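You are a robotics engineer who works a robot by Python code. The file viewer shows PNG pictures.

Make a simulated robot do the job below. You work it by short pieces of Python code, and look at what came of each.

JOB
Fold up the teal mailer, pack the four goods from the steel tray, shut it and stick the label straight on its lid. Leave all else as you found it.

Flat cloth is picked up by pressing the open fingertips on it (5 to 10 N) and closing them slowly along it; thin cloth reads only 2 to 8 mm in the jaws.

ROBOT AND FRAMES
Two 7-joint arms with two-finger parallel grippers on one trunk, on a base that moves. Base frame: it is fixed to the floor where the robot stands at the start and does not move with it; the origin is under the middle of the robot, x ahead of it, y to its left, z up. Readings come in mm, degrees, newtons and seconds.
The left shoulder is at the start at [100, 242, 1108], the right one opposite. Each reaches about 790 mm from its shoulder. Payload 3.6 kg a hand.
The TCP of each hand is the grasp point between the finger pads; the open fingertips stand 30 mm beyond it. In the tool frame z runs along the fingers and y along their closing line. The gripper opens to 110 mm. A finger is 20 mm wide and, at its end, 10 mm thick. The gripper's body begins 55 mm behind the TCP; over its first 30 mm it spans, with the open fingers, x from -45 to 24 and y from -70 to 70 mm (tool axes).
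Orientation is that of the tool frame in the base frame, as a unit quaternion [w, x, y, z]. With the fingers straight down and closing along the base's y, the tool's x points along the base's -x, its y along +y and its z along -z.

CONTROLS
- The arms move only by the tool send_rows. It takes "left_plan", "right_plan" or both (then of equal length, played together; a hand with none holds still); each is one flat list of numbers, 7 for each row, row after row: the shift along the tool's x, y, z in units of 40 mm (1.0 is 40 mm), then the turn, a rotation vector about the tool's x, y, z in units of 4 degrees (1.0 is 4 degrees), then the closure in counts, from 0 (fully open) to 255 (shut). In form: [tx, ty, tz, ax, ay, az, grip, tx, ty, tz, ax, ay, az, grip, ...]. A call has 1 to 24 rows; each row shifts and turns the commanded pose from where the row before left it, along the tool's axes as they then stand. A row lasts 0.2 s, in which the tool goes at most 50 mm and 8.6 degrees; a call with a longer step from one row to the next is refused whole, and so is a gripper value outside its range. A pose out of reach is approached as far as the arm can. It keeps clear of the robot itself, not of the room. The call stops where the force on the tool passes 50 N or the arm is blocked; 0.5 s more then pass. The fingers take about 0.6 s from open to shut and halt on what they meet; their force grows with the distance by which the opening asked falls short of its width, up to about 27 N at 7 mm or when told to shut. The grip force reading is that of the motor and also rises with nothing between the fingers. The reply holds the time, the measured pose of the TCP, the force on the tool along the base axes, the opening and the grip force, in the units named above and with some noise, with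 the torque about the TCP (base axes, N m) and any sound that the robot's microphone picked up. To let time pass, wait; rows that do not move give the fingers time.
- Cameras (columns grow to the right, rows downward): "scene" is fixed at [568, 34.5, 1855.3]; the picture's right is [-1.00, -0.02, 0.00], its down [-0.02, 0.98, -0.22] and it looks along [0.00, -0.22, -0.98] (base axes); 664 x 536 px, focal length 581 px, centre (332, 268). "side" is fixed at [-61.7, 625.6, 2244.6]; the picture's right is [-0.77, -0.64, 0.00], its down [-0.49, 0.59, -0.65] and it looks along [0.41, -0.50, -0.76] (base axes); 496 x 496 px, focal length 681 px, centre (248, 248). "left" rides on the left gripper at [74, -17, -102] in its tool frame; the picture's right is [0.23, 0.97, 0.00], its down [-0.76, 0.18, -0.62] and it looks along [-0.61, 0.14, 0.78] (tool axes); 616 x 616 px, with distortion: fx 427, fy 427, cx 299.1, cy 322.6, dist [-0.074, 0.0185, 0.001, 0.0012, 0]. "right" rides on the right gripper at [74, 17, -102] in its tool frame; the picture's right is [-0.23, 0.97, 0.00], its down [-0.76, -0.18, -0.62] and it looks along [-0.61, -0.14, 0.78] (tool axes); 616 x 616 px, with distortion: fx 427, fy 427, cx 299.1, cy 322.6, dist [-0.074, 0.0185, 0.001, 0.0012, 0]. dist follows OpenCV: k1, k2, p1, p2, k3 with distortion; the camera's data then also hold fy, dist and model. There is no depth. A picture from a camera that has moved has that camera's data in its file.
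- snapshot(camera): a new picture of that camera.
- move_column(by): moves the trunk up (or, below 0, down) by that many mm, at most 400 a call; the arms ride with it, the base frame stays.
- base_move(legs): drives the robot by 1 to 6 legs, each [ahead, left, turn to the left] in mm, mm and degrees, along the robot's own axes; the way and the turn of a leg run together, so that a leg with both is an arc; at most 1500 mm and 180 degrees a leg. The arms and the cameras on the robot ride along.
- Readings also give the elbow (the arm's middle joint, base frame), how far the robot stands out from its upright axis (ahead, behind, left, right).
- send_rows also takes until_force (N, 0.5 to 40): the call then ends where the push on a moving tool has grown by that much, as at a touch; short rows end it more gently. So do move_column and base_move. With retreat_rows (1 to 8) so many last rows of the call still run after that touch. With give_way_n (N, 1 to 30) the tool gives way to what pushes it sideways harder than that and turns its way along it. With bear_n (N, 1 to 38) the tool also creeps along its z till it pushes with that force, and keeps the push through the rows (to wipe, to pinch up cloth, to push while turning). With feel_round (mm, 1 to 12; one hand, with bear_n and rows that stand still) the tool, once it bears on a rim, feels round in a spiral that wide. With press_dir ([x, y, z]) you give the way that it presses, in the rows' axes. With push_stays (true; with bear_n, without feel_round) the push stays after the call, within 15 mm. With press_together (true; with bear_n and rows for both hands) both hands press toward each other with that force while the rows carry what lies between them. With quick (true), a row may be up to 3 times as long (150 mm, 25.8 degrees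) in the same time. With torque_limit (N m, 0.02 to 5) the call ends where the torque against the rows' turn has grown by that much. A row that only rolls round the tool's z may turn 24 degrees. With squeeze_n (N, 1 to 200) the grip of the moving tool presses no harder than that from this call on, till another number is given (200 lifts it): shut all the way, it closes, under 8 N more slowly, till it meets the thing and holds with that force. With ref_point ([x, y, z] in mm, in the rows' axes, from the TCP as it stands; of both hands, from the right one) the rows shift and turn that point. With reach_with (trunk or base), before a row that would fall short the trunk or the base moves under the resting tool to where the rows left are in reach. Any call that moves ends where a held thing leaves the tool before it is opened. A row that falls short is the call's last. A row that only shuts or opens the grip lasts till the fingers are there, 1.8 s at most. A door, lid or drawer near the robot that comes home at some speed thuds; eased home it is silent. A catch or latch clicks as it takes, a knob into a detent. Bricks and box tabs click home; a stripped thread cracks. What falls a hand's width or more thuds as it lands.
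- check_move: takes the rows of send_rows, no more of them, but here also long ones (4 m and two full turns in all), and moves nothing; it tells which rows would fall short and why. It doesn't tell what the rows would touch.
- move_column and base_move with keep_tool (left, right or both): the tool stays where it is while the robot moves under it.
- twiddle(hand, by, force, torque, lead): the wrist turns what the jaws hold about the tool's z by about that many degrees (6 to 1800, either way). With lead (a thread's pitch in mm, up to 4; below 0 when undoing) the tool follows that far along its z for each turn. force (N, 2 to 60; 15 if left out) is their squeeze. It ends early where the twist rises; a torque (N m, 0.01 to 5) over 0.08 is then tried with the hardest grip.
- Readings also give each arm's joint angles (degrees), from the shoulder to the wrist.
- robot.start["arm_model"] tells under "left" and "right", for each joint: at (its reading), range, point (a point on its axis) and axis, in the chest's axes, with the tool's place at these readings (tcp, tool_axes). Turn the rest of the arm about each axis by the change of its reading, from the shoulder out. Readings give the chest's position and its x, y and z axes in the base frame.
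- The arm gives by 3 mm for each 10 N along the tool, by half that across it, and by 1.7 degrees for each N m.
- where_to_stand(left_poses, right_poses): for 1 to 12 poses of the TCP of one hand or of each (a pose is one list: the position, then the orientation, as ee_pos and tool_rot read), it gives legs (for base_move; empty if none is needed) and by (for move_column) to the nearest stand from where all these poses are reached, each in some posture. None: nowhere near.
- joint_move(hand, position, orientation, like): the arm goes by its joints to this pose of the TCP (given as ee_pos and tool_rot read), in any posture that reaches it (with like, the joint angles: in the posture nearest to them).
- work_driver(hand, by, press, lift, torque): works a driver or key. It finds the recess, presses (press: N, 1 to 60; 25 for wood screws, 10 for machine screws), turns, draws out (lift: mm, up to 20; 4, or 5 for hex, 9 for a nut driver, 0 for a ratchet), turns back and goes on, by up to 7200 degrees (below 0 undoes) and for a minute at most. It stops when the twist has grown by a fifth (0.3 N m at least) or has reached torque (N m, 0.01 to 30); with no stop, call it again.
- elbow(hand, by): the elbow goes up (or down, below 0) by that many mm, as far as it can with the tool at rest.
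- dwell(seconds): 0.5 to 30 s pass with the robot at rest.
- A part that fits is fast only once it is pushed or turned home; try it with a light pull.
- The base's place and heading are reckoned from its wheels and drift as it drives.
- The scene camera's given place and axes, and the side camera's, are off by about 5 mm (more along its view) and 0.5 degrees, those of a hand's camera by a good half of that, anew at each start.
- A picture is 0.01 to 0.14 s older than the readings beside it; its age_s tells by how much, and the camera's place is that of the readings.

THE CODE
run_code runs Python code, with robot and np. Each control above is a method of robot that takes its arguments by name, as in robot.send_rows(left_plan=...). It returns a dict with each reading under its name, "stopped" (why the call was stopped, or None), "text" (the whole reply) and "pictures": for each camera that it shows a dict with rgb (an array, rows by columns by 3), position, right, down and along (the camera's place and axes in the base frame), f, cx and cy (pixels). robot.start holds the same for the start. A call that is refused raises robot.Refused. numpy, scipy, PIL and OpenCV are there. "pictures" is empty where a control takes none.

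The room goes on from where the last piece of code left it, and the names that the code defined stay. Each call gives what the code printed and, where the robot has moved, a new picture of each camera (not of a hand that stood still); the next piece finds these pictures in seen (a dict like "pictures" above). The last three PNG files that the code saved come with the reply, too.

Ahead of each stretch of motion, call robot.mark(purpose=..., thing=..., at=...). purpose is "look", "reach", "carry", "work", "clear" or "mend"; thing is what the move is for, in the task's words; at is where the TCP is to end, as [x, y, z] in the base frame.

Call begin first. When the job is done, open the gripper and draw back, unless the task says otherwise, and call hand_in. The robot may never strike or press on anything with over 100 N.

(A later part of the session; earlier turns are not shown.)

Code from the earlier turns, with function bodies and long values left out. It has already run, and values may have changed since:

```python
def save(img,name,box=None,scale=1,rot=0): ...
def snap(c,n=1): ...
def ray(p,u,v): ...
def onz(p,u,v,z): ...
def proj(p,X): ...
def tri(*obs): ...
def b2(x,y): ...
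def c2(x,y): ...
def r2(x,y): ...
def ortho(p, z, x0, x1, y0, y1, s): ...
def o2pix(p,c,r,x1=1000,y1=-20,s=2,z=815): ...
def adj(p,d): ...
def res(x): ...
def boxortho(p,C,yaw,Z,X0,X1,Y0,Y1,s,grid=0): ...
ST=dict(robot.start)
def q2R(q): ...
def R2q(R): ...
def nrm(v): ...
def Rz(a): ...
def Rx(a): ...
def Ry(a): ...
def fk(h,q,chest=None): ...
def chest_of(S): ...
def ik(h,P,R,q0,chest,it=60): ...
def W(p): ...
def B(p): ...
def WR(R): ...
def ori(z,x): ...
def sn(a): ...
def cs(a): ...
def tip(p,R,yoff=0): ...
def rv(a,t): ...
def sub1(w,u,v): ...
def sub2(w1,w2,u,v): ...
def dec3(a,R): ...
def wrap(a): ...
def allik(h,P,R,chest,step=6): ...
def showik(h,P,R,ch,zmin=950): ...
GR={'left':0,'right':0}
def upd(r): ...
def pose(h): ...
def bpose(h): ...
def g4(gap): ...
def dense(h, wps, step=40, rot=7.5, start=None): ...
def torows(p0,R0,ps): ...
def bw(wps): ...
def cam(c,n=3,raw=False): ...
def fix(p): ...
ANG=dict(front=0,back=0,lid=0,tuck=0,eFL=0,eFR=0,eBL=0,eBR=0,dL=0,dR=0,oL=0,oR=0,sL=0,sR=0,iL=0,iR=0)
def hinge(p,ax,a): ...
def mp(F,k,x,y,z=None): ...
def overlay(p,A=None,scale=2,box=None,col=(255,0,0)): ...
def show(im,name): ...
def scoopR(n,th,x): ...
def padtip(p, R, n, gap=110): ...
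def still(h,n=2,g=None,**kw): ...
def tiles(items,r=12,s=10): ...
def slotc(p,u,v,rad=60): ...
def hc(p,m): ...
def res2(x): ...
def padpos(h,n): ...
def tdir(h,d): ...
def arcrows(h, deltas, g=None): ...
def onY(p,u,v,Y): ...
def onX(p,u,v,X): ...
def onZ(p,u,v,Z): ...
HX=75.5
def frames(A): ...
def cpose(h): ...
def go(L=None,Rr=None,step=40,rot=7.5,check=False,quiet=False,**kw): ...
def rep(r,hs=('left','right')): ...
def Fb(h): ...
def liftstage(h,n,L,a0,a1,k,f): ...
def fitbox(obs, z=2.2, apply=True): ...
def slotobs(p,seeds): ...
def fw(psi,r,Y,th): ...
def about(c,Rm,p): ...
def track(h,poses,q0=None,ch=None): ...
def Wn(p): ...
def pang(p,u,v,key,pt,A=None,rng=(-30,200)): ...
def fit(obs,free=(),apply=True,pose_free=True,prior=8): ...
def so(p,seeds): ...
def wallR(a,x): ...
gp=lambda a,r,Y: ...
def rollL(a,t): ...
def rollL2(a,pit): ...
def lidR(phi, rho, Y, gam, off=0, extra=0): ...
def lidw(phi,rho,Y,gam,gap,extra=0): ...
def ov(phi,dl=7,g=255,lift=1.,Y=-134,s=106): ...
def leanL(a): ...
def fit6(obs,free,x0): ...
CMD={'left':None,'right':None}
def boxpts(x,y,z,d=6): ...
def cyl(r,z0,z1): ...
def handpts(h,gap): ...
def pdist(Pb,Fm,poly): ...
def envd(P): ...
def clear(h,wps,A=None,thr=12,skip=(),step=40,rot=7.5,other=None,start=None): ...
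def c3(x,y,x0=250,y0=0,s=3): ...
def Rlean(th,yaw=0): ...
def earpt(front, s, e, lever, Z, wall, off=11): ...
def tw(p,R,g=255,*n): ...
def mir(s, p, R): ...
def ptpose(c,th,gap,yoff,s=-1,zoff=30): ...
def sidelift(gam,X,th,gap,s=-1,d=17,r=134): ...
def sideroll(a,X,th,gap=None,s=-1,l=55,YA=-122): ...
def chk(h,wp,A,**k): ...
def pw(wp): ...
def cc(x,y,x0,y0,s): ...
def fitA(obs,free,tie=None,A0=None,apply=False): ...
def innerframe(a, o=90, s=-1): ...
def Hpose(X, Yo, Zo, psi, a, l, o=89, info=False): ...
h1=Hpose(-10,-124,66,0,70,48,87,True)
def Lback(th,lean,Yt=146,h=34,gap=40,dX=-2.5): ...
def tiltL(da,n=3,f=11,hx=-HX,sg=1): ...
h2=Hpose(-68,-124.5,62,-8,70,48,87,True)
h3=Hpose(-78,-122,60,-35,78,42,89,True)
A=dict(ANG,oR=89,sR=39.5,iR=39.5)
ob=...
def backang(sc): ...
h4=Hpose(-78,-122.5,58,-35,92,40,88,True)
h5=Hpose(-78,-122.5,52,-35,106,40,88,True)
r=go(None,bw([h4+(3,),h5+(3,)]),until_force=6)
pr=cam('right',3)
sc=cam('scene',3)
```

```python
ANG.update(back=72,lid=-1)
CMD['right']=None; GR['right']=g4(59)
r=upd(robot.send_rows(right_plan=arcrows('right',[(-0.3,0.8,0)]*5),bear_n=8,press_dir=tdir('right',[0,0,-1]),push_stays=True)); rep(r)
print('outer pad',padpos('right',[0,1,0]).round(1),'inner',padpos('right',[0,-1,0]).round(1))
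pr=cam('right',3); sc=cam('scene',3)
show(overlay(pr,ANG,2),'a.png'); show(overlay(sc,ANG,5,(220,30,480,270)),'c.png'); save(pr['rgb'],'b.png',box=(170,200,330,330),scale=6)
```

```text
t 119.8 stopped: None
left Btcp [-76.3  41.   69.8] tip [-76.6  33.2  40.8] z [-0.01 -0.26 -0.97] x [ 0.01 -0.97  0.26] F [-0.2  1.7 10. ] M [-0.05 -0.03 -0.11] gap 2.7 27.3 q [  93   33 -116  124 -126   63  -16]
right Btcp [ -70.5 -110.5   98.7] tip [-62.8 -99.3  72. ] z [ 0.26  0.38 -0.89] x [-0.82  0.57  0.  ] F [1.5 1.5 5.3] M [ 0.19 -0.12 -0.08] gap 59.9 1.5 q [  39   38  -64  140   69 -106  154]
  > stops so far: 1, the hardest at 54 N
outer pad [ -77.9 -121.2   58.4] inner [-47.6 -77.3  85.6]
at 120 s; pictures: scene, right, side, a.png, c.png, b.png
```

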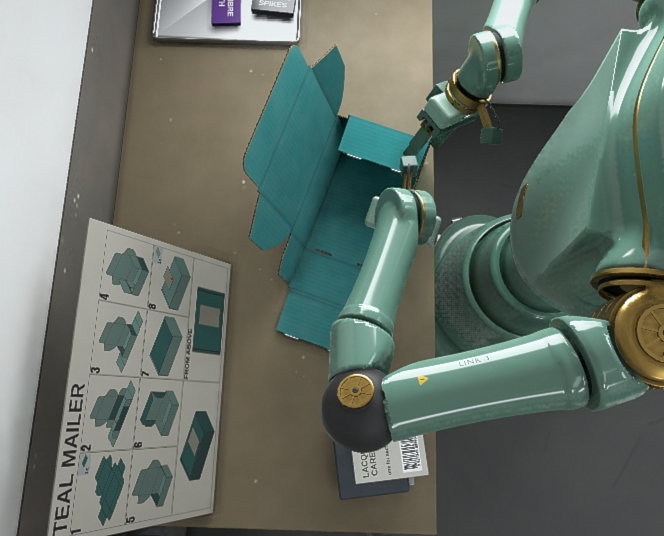

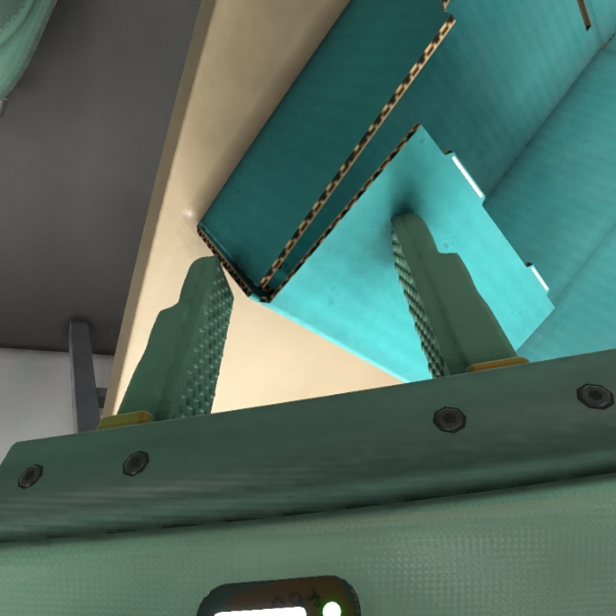

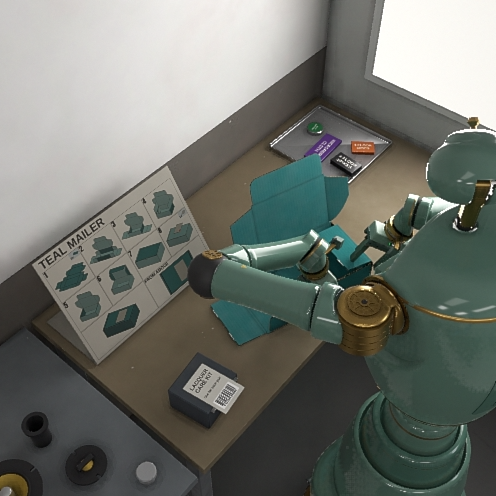

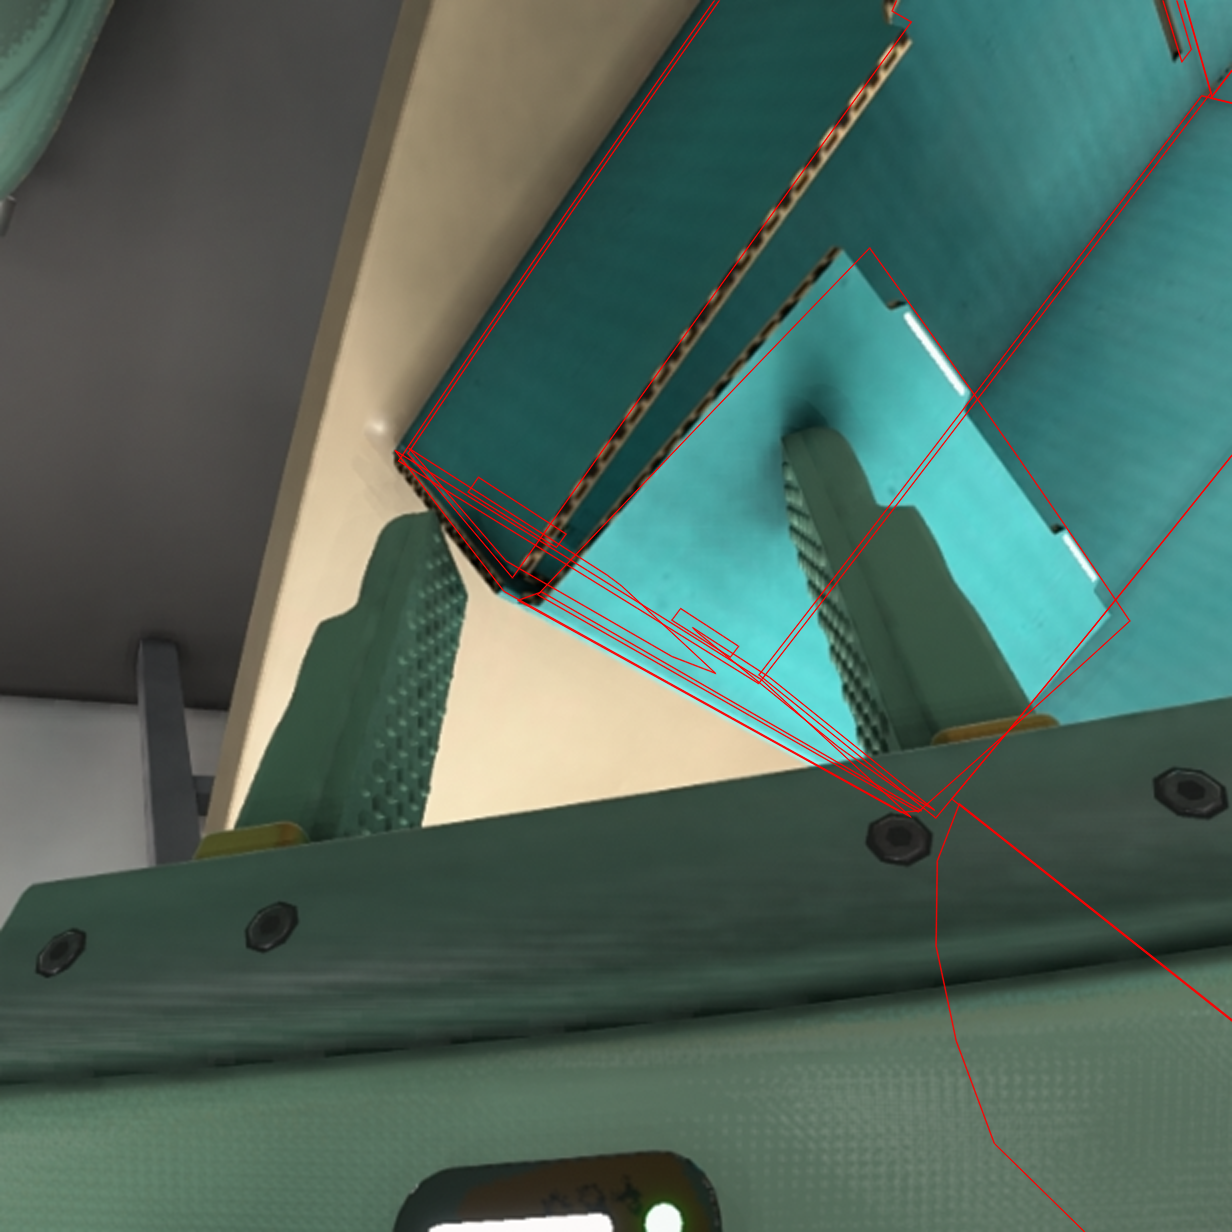

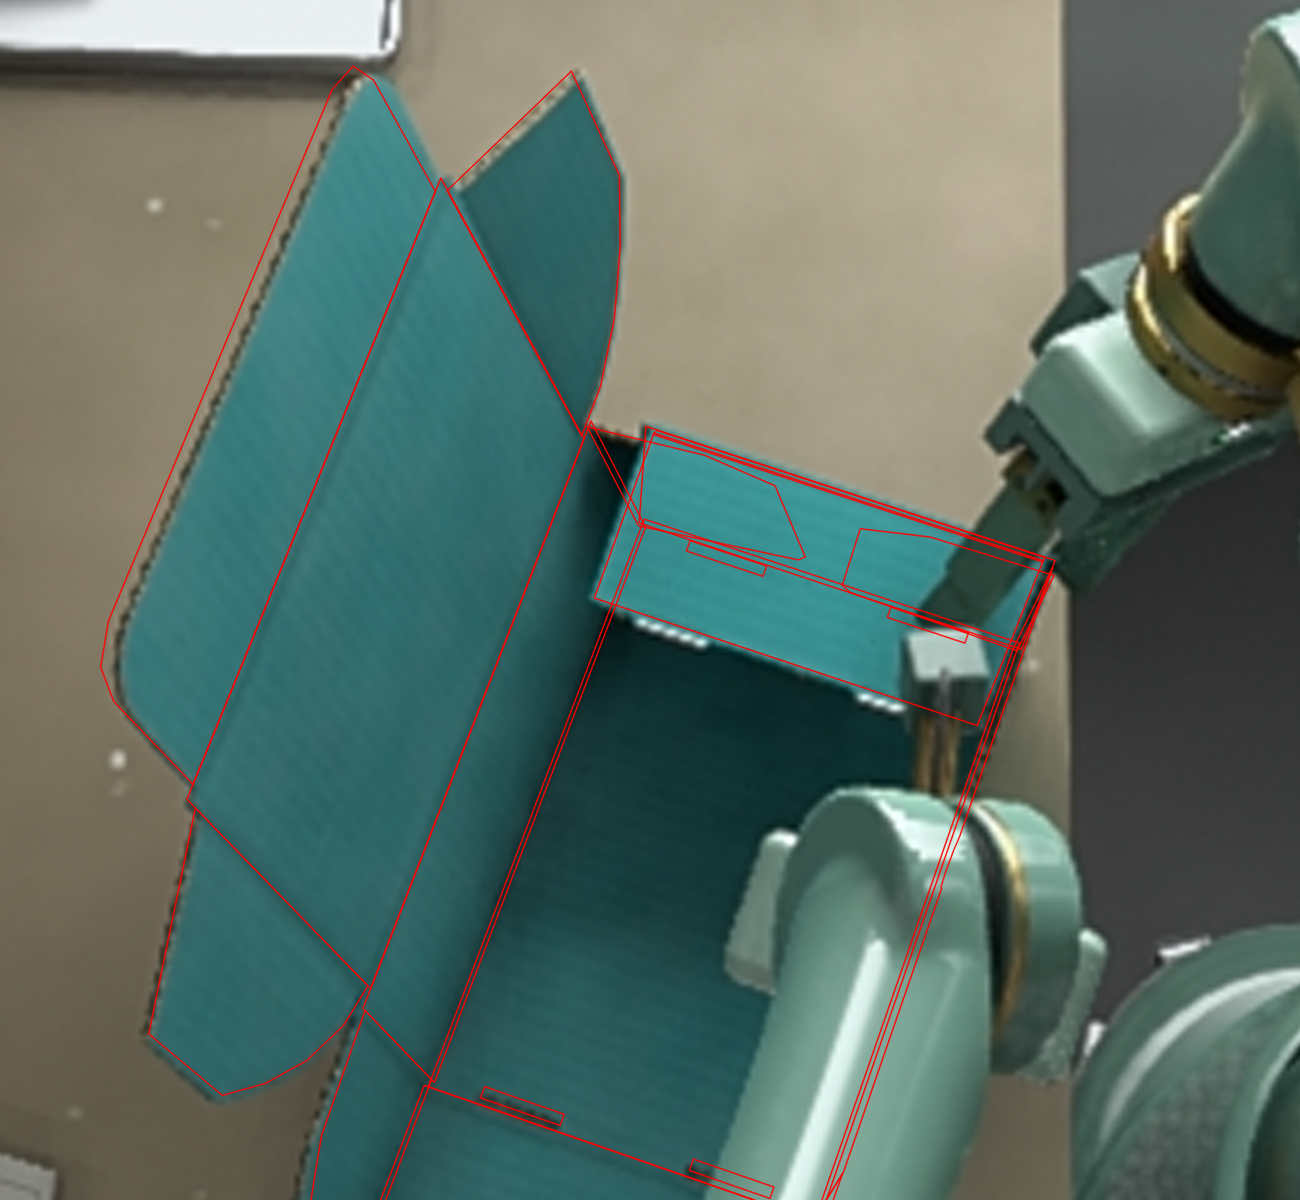

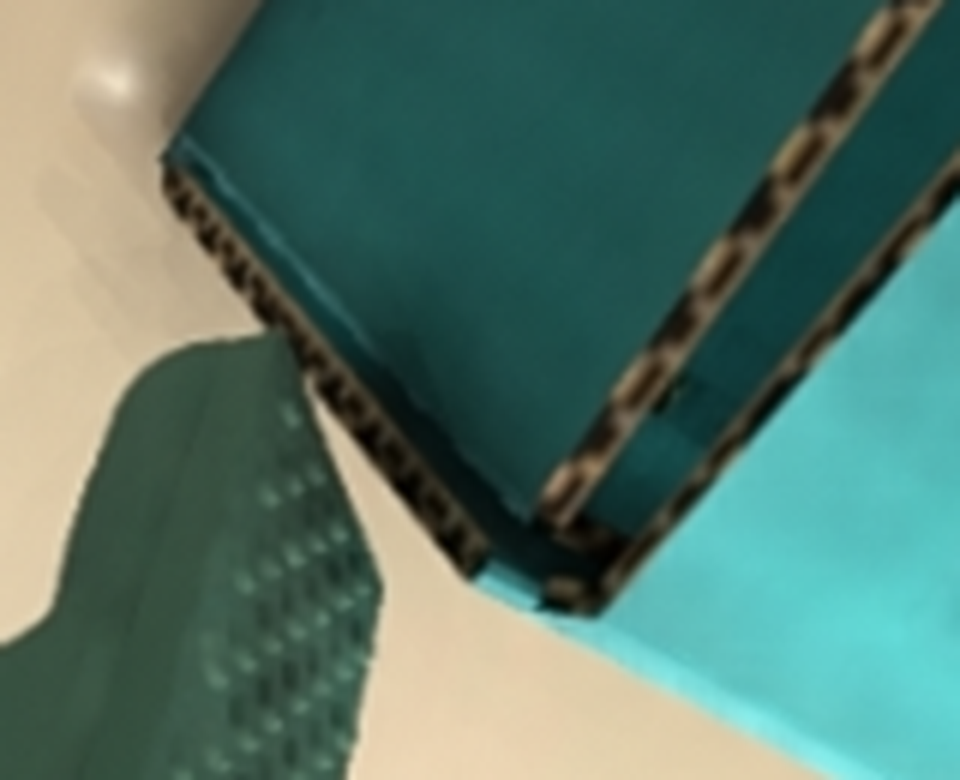

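```python
p,R=pose('right'); g=ST['right_finger_gap']
for x in (10,0,-10):
    q=proj(pr,p+R@np.array([x,-g/2,30.]))[0]; print('pad',x,((q+.5-[170,200])*6).round(0),B(p+R@np.array([x,-g/2,30.])).round(1))
ob=[(pr,*cc(163,182,170,200,6),'oR',-77,-120,0),(pr,*cc(468,580,170,200,6),'oR',-77,-194.3,0),(pr,*cc(540,508,170,200,6),'front',-150,-117,0),(pr,*cc(908,42,0,0,2),'front',-150,-10,3),(pr,*cc(841,253,0,0,2),'iR',-70,-274,0),(pr,*cc(1111,622,0,0,2),'iR',70,-274,0),(pr,*cc(1178,58,0,0,2),'base',55.6,113.6)]
fit(ob,['oR','front','sR'],apply=False)
F=frames(ANG)
for Z in (0,30,58,74): print(Z,((proj(pr,W(mp(F,'oR',-77,-119.5-Z,0)))[0]+.5-[170,200])*6).round(0))
for nm,xy in (('a',(283,333)),('b',(383,590))): print(nm,onZ(pr,*cc(*xy,170,200,6),58.4).round(1))
print('wall corner at 58',onZ(pr,*cc(395,485,170,200,6),58.4).round(1))
save(pr['rgb'],'b.png',box=(130,220,290,420),scale=5)
```

```text
pad 10 [313. 330.] [ -86.1 -115.6   58.4]
pad 0 [368. 470.] [ -77.9 -121.2   58.4]
pad -10 [418. 600.] [ -69.6 -126.9   58.3]
fit C [ 511.8 -326.5] yaw -18.53 {'oR': 87.7, 'front': 89.1, 'sR': 50.6} res [-1.1 -0.8 -1.1  4.5 -2.8  2.7  4.1 -1.1  2.  -1.8 -0.  -2.1  1.7  1.1]
0 [152. 173.]
30 [255. 311.]
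58 [379. 478.]
74 [467. 596.]
a [ -87.6 -116.6   58.4]
b [ -72.2 -127.4   58.4]
wall corner at 58 [ -75.7 -121.2   58.4]
at 120 s; pictures: b.png
```

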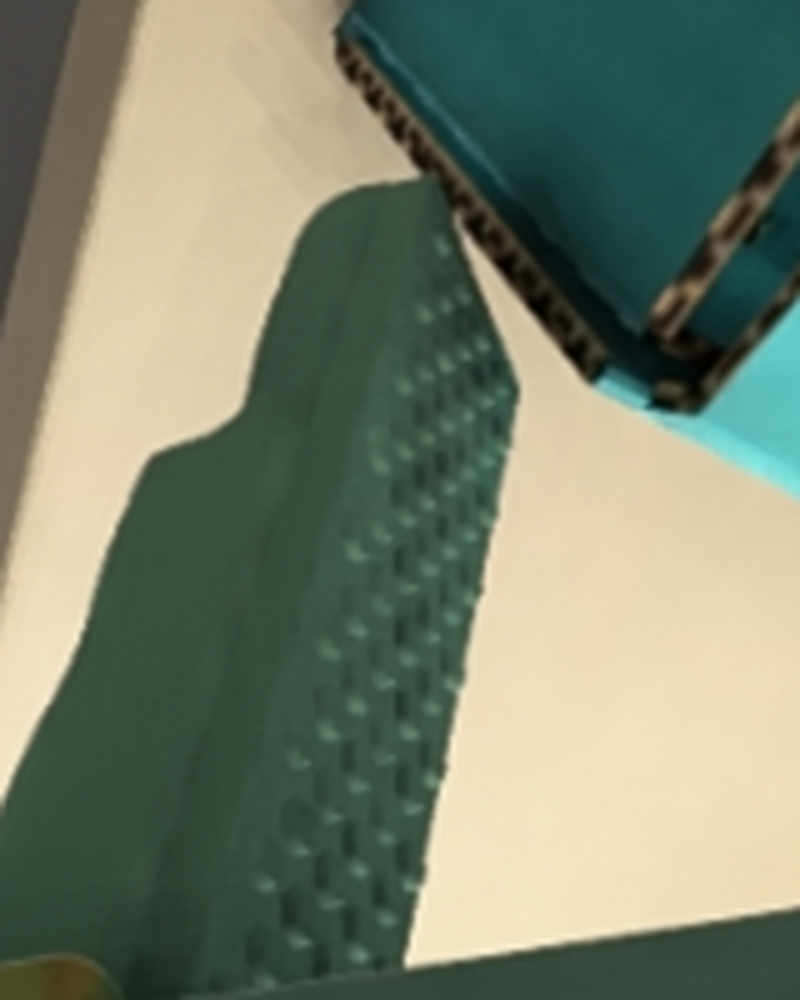

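```python
CMD['right']=None; GR['right']=g4(53)
r=upd(robot.send_rows(right_plan=arcrows('right',[(-1,0.8,0),(-2,1.6,0),(-2,1.6,0),(-2,1.6,0),(-2,1.6,0)]),bear_n=8,press_dir=tdir('right',[0,0,-1]),push_stays=True)); rep(r); print(r['text'][-600:])
print('outer pad',padpos('right',[0,1,0]).round(1),'inner',padpos('right',[0,-1,0]).round(1))
pr=cam('right',3); sc=cam('scene',3)
show(overlay(sc,ANG,5,(220,30,480,270)),'c.png'); save(pr['rgb'],'b.png',box=(170,200,330,330),scale=6)
```

```text
t 121.0 stopped: None
left Btcp [-76.2  41.   69.8] tip [-76.4  33.3  40.8] z [-0.01 -0.26 -0.97] x [ 0.01 -0.97  0.26] F [-0.9  1.   9.6] M [-0.08 -0.03 -0.06] gap 2.7 26.8 q [  93   33 -116  124 -126   63  -16]
right Btcp [ -74.  -109.1   98.3] tip [-66.2 -97.9  71.6] z [ 0.26  0.37 -0.89] x [-0.82  0.57 -0.  ] F [ 2.1 -1.8  6.8] M [ 0.11 -0.13 -0.13] gap 54.2 2.8 q [  39   38  -64  140   68 -107  154]
  > stops so far: 1, the hardest at 54 N
15, -2.45, 6.86]
right_still pressing with: 8
right_wrist_torque: [0.06, -0.16, -0.13]
right_finger_gap: 54.2
right_finger_force: 2.8
right_joint angles: [38.8, 38.0, -64.2, 139.9, 68.4, -106.6, 154.3]
right_elbow: [221.2, -707.2, 1005.5]
right joints allow a turn about the tool's z of: [40.0, -360.0]
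trunk travel left (down, up): [-335.0, 428.0]
robot x, y, heading: [113.3, -258.6, -13.2]
stands out: [411.0, 304.0, 461.0, 485.0]
chest position: [153.5, -268.7, 1222.1]
chest axes: [[0.9662, -0.2294, -0.118], [0.231, 0.973, 0.0001], [0.1148, -0.0273, 0.993]]
stops so far: 1, the hardest at 54 N
outer pad [ -79.8 -117.9   59.3] inner [-52.6 -78.   83.9]
at 121 s; pictures: scene, right, side, c.png, b.png
```

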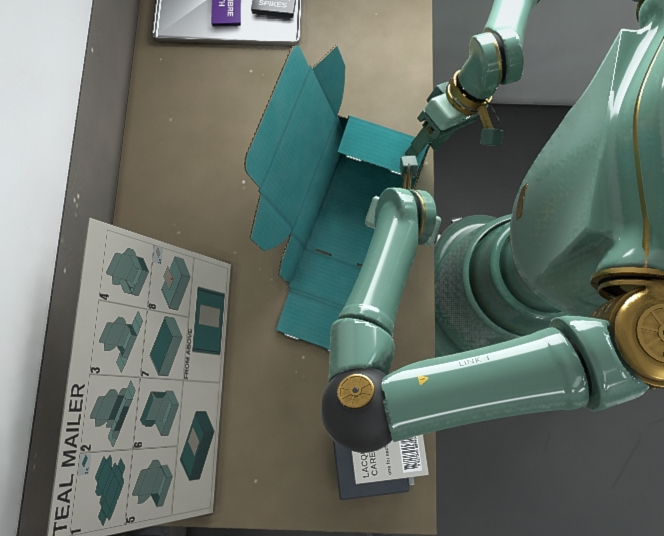

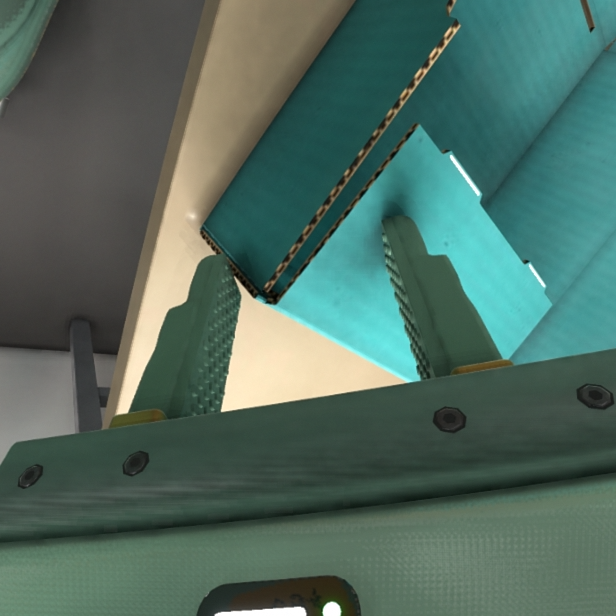

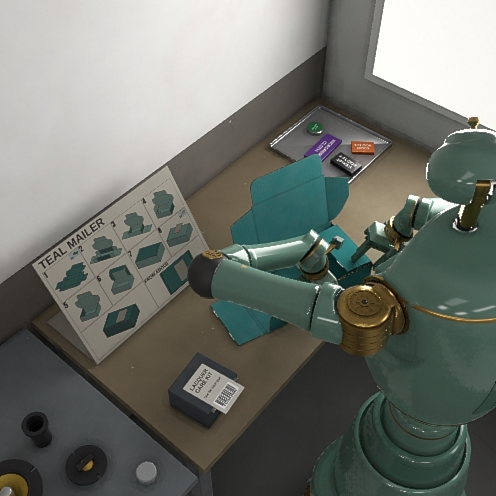

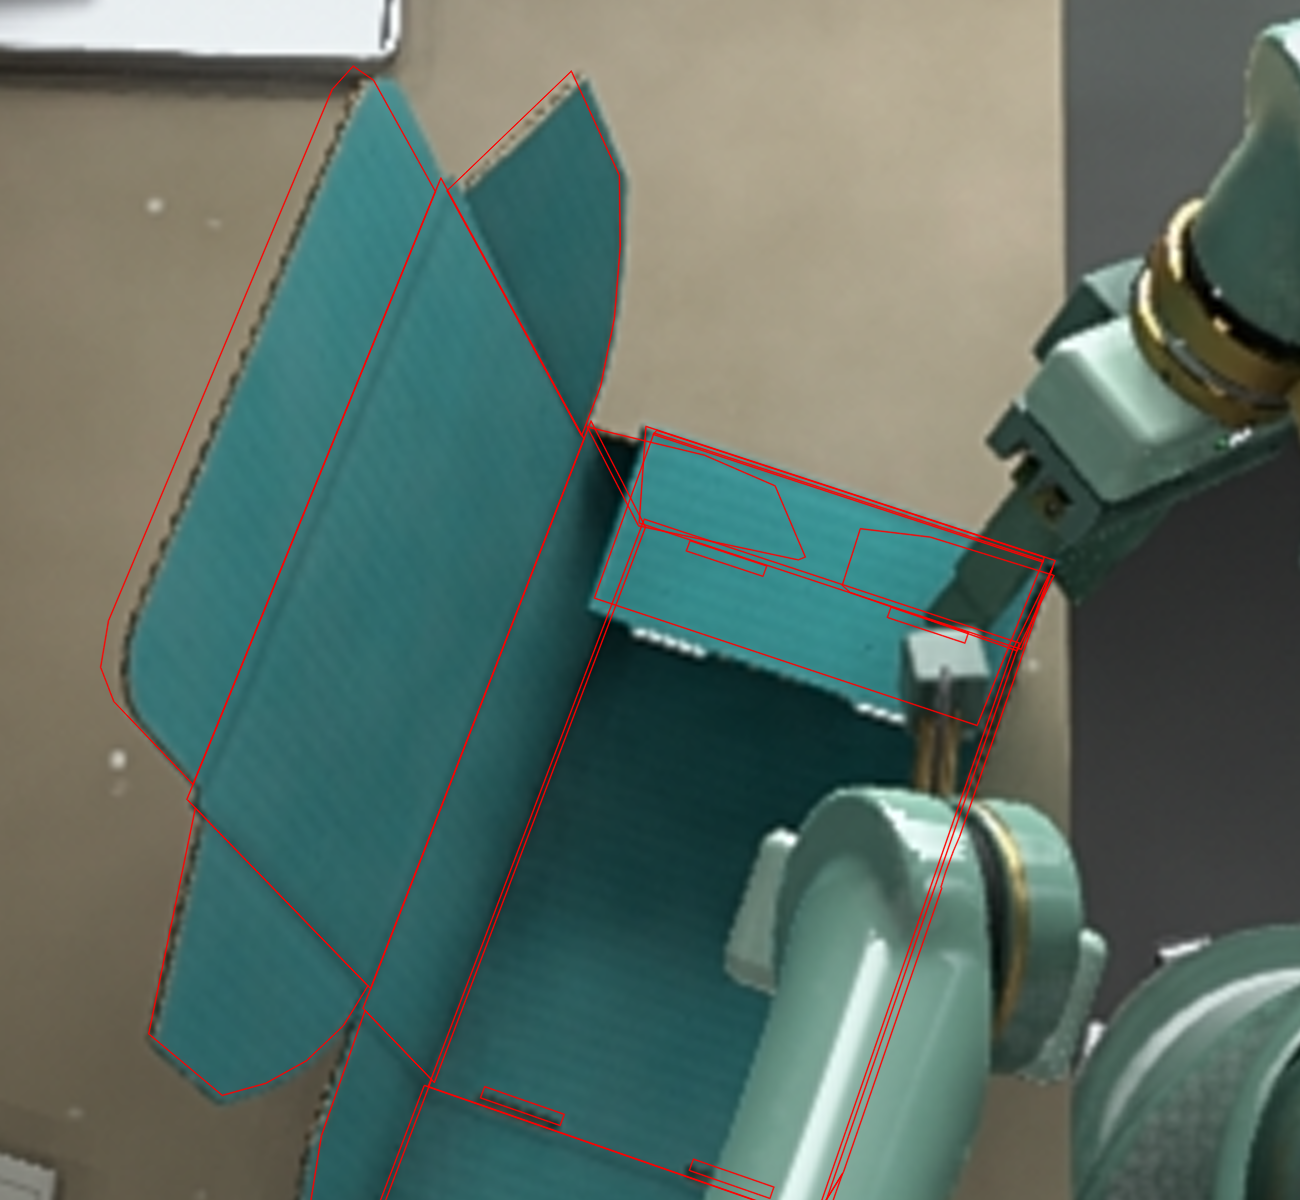

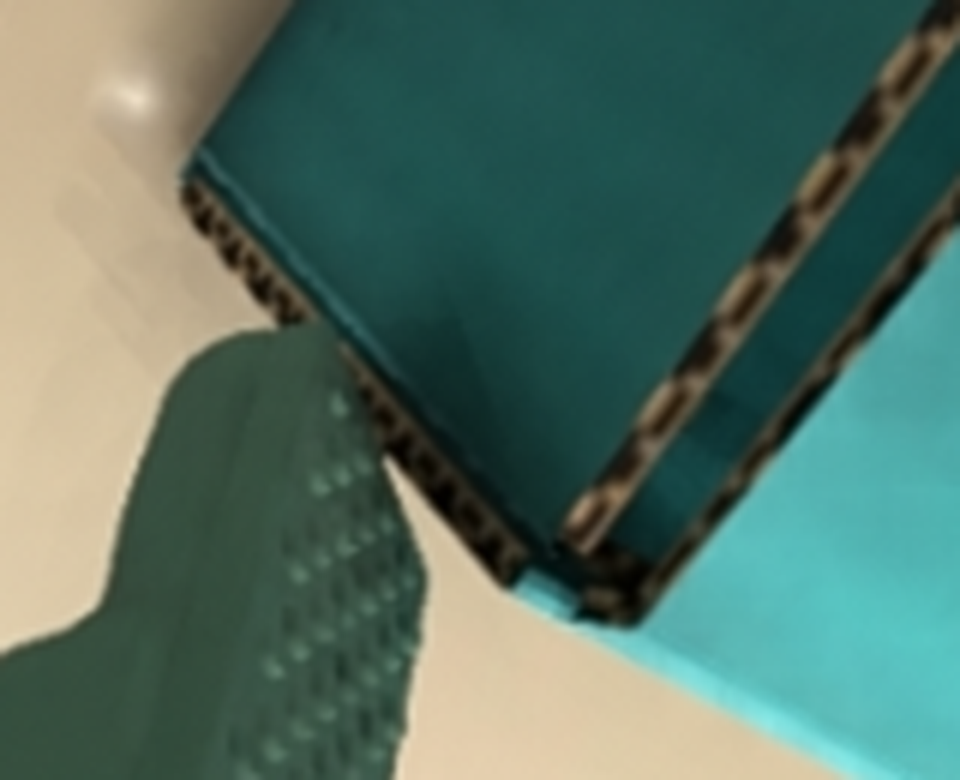

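```python
ANG.update(back=73,oR=89,sR=47,iR=47,front=88)
def Lback(th,lean,lev=30,h=34,gap=40,e=10,dX=-2,back=0):
    Rw=Ry(90-th)@Rz(e); R=Rw@leanL(lean)
    t=np.array([HX+dX,117,.5])+Rw@np.array([0,lev,h]); return tip(t,R)-back*R[:,2],R,g4(gap)
p0,R0=bpose('left'); CMD['left']=None
Lw=[(p0+[0,2,4],R0,g4(24),2),(np.array([-74,80,125.]),leanL(22),g4(44)),(np.array([0,205,140.]),Rz(6)@leanL(42),g4(56)),Lback(73,56,gap=56,back=72)]
Lg=[Lback(73,58,gap=50,back=30),Lback(73,58,gap=44)]
for w in Lw+Lg: print(pw(w))
clear('left',bw(Lw+Lg),other=True,thr=25)
go(bw(Lw+Lg),None,check=True)
track('left',[(str(i),w[0],w[1]) for i,w in enumerate(Lw+Lg+[Lback(89,58)])])
```

```text
p[-76.2  43.   73.8] tip[-76.4  35.3  44.8] z[-0.01 -0.26 -0.97] y[-1.   -0.01  0.01] gap24 (2,)
p[-74.  80. 125.] tip[-74.   68.8  97.2] z[ 0.   -0.37 -0.93] y[-1.  0.  0.] gap44 ()
p[  0. 205. 140.] tip[  2.1 185.  117.7] z[ 0.07 -0.67 -0.74] y[-0.99 -0.1   0.  ] gap56 ()
p[ 81.1 229.8  93.4] tip[ 80.3 205.3  76.1] z[-0.03 -0.82 -0.58] y[-0.94 -0.17  0.29] gap56 ()
p[ 79.3 196.7  67.5] tip[ 78.9 171.6  51. ] z[-0.01 -0.84 -0.55] y[-0.94 -0.17  0.29] gap50 ()
p[ 78.9 171.6  51. ] tip[ 78.5 146.5  34.5] z[-0.01 -0.84 -0.55] y[-0.94 -0.17  0.29] gap44 ()
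left 14 rows; near: {'f+:front': (2.5, 1), 'f-:front': (4.9, 1), 'f-:eBL': (6.4, 14), 'f-:table': (18.5, 14), 'cam:dL': (23.8, 14)}
14 rows: every row is in reach
0 jump 0 m30 [  93   34 -116  125 -126   64  -17] elbow [ 529.   46. 1189.]
1 jump 13 m30 [  99   47 -114  131 -115   59  -28] elbow [ 502.  114. 1218.]
2 jump 55 m34 [  91   68 -106  110  -73   55  -83] elbow [ 428.  203. 1199.]
3 jump 40 m48 [  79   51  -99   70  -54   77 -105] elbow [ 481.  132. 1148.]
4 jump 5 m51 [  73   48  -96   70  -53   72 -104] elbow [ 482.  120. 1126.]
5 jump 4 m49 [  73   45  -98   70  -50   67 -103] elbow [ 487.  108. 1119.]
6 jump 14 m55 [  66   52  -91   82  -49   52 -110] elbow [ 460.  143. 1112.]
at 121 s; pictures: scene, side
```

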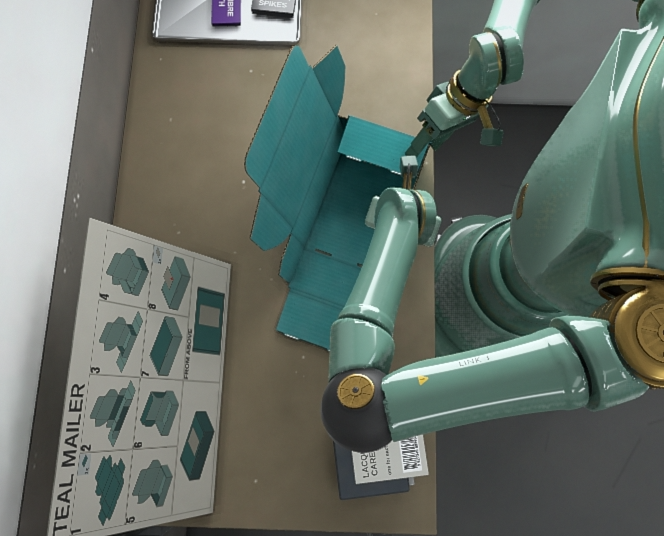

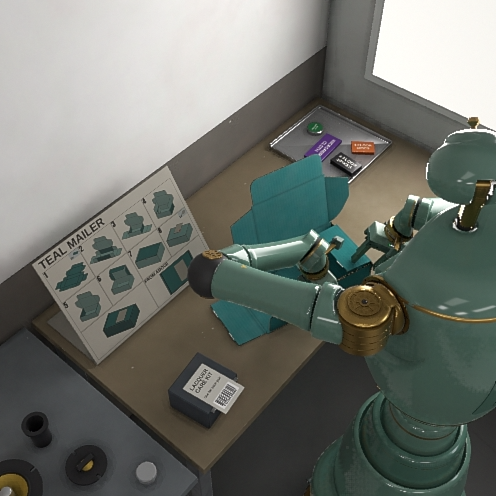

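```python
robot.mark(purpose='reach',thing='back wall of the teal mailer',at=[float(v) for v in W(Lg[-1][0])])
r=go(bw(Lw),None); rep(r,('right',))
pr=cam('right',3); sc=cam('scene',3); pl=cam('left',3)
show(overlay(sc,ANG,3,(200,20,500,380)),'a.png'); save(pr['rgb'],'b.png',box=(170,200,330,330),scale=6); show(overlay(pl,ANG,1.5),'c.png')
```

```text
t 123.7 stopped: None
left Btcp [ 80.3 229.3  88.4] tip [ 79.4 204.7  71.2] z [-0.03 -0.82 -0.57] x [ 0.34 -0.55  0.76] F [ 0.3 -0.6  0.1] M [ 0.02 -0.02  0.  ] gap 55.9 0.1 q [  79   51 -101   69  -52   77 -106]
  > stops so far: 1, the hardest at 54 N
t 123.7 stopped: None
right Btcp [ -74.5 -107.7   96.4] tip [-66.7 -96.5  69.7] z [ 0.26  0.37 -0.89] x [-0.82  0.57 -0.  ] F [ 3.7 -0.6  7. ] M [ 0.1  -0.15 -0.05] gap 54.2 3.7 q [  38   38  -64  140   68 -106  154]
  > stops so far: 1, the hardest at 54 N
at 124 s; pictures: scene, left, side, a.png, b.png, c.png
```

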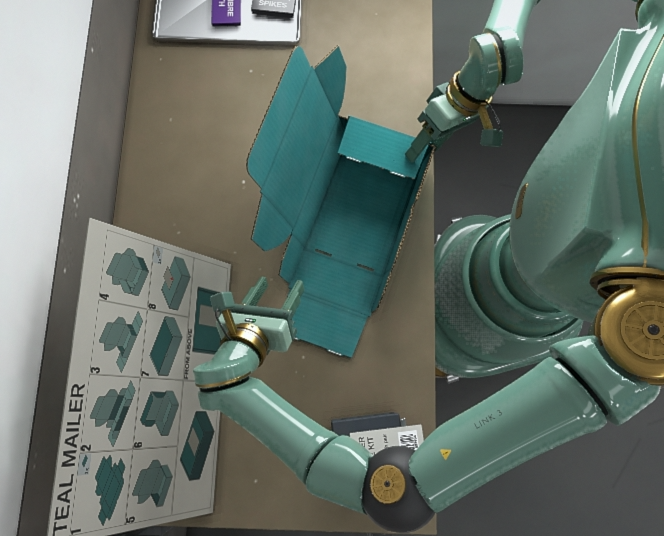

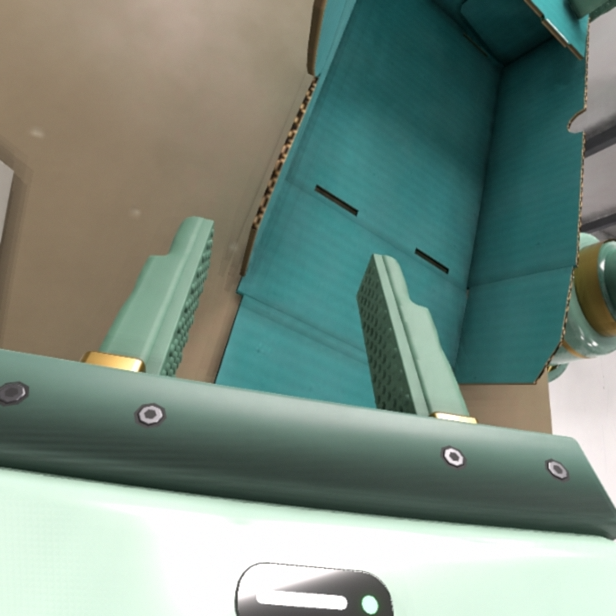

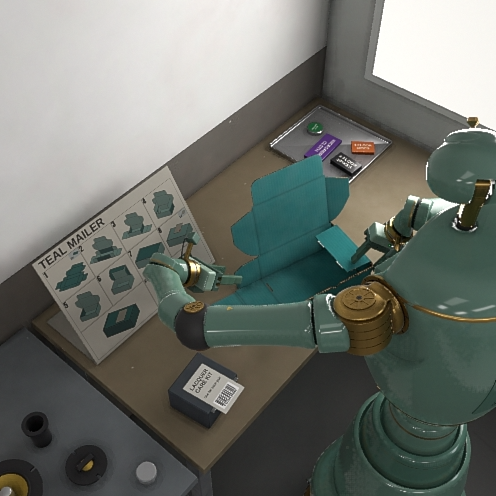

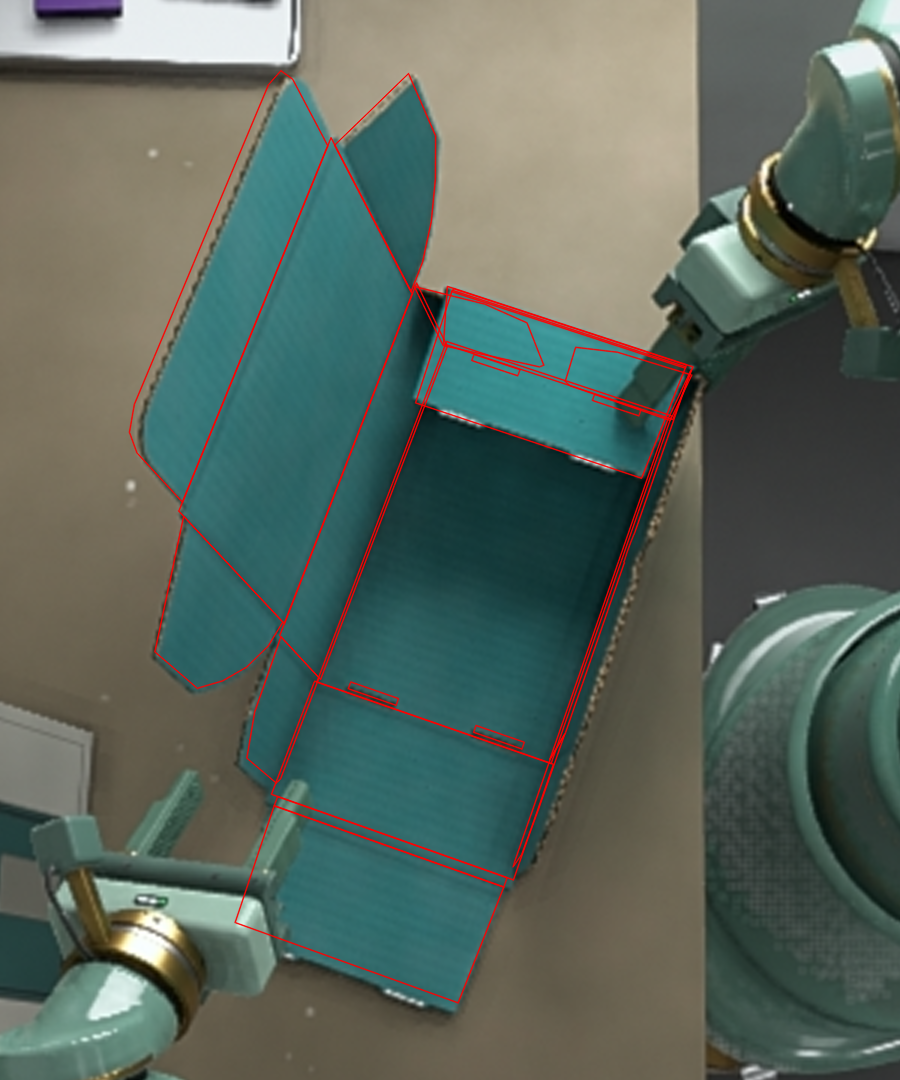

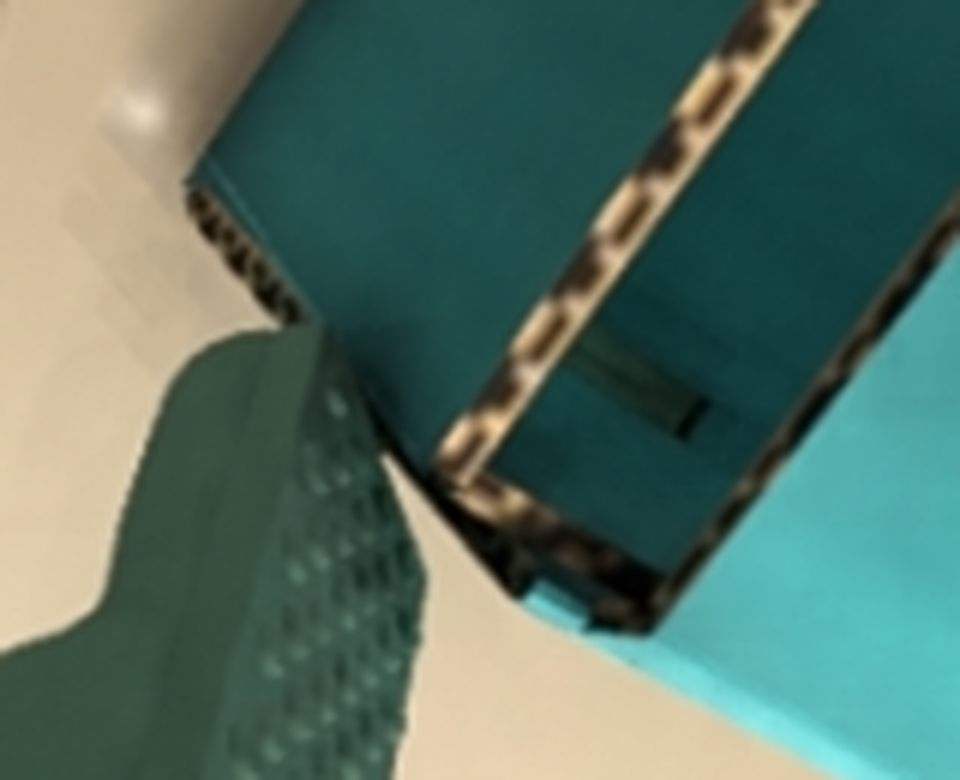

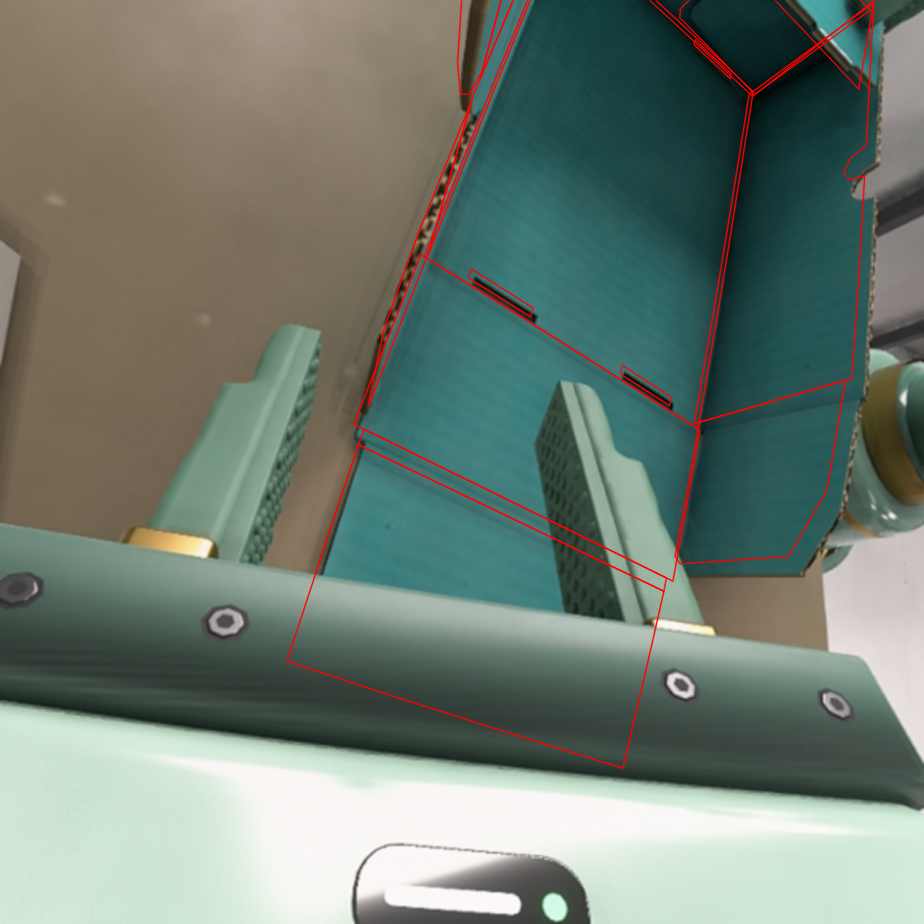

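```python
ANG.update(back=73.5,front=82)
Lg=[Lback(73.5,58,lev=32,h=39,gap=48,dX=0,back=30),Lback(73.5,58,lev=32,h=39,gap=36,dX=0),Lback(73.5,58,lev=32,h=39,gap=0,dX=0)+(3,)]
r=go(bw(Lg),None); rep(r,('right',))
pr=cam('right',3); sc=cam('scene',3); pl=cam('left',3)
show(overlay(sc,ANG,3,(200,20,500,380)),'a.png'); save(pr['rgb'],'b.png',box=(170,200,330,330),scale=6); show(overlay(pl,ANG,1.5),'c.png')
```

```text
t 125.6 stopped: None
left Btcp [ 81.9 175.4  49.8] tip [ 81.7 150.3  33.4] z [-0.   -0.84 -0.55] x [ 0.33 -0.52  0.79] F [0.7 0.5 0. ] M [ 0.08 -0.35 -0.1 ] gap 2.7 27.0 q [  73   46  -98   70  -49   67 -104]
  > stops so far: 1, the hardest at 54 N
t 125.6 stopped: None
right Btcp [ -74.7 -107.7   95.9] tip [-66.9 -96.5  69.2] z [ 0.26  0.37 -0.89] x [-0.82  0.57 -0.  ] F [ 1.6 -0.5  8. ] M [ 0.17 -0.16  0.  ] gap 54.4 3.1 q [  38   38  -64  140   68 -106  154]
  > stops so far: 1, the hardest at 54 N
at 126 s; pictures: scene, left, side, a.png, b.png, c.png
```

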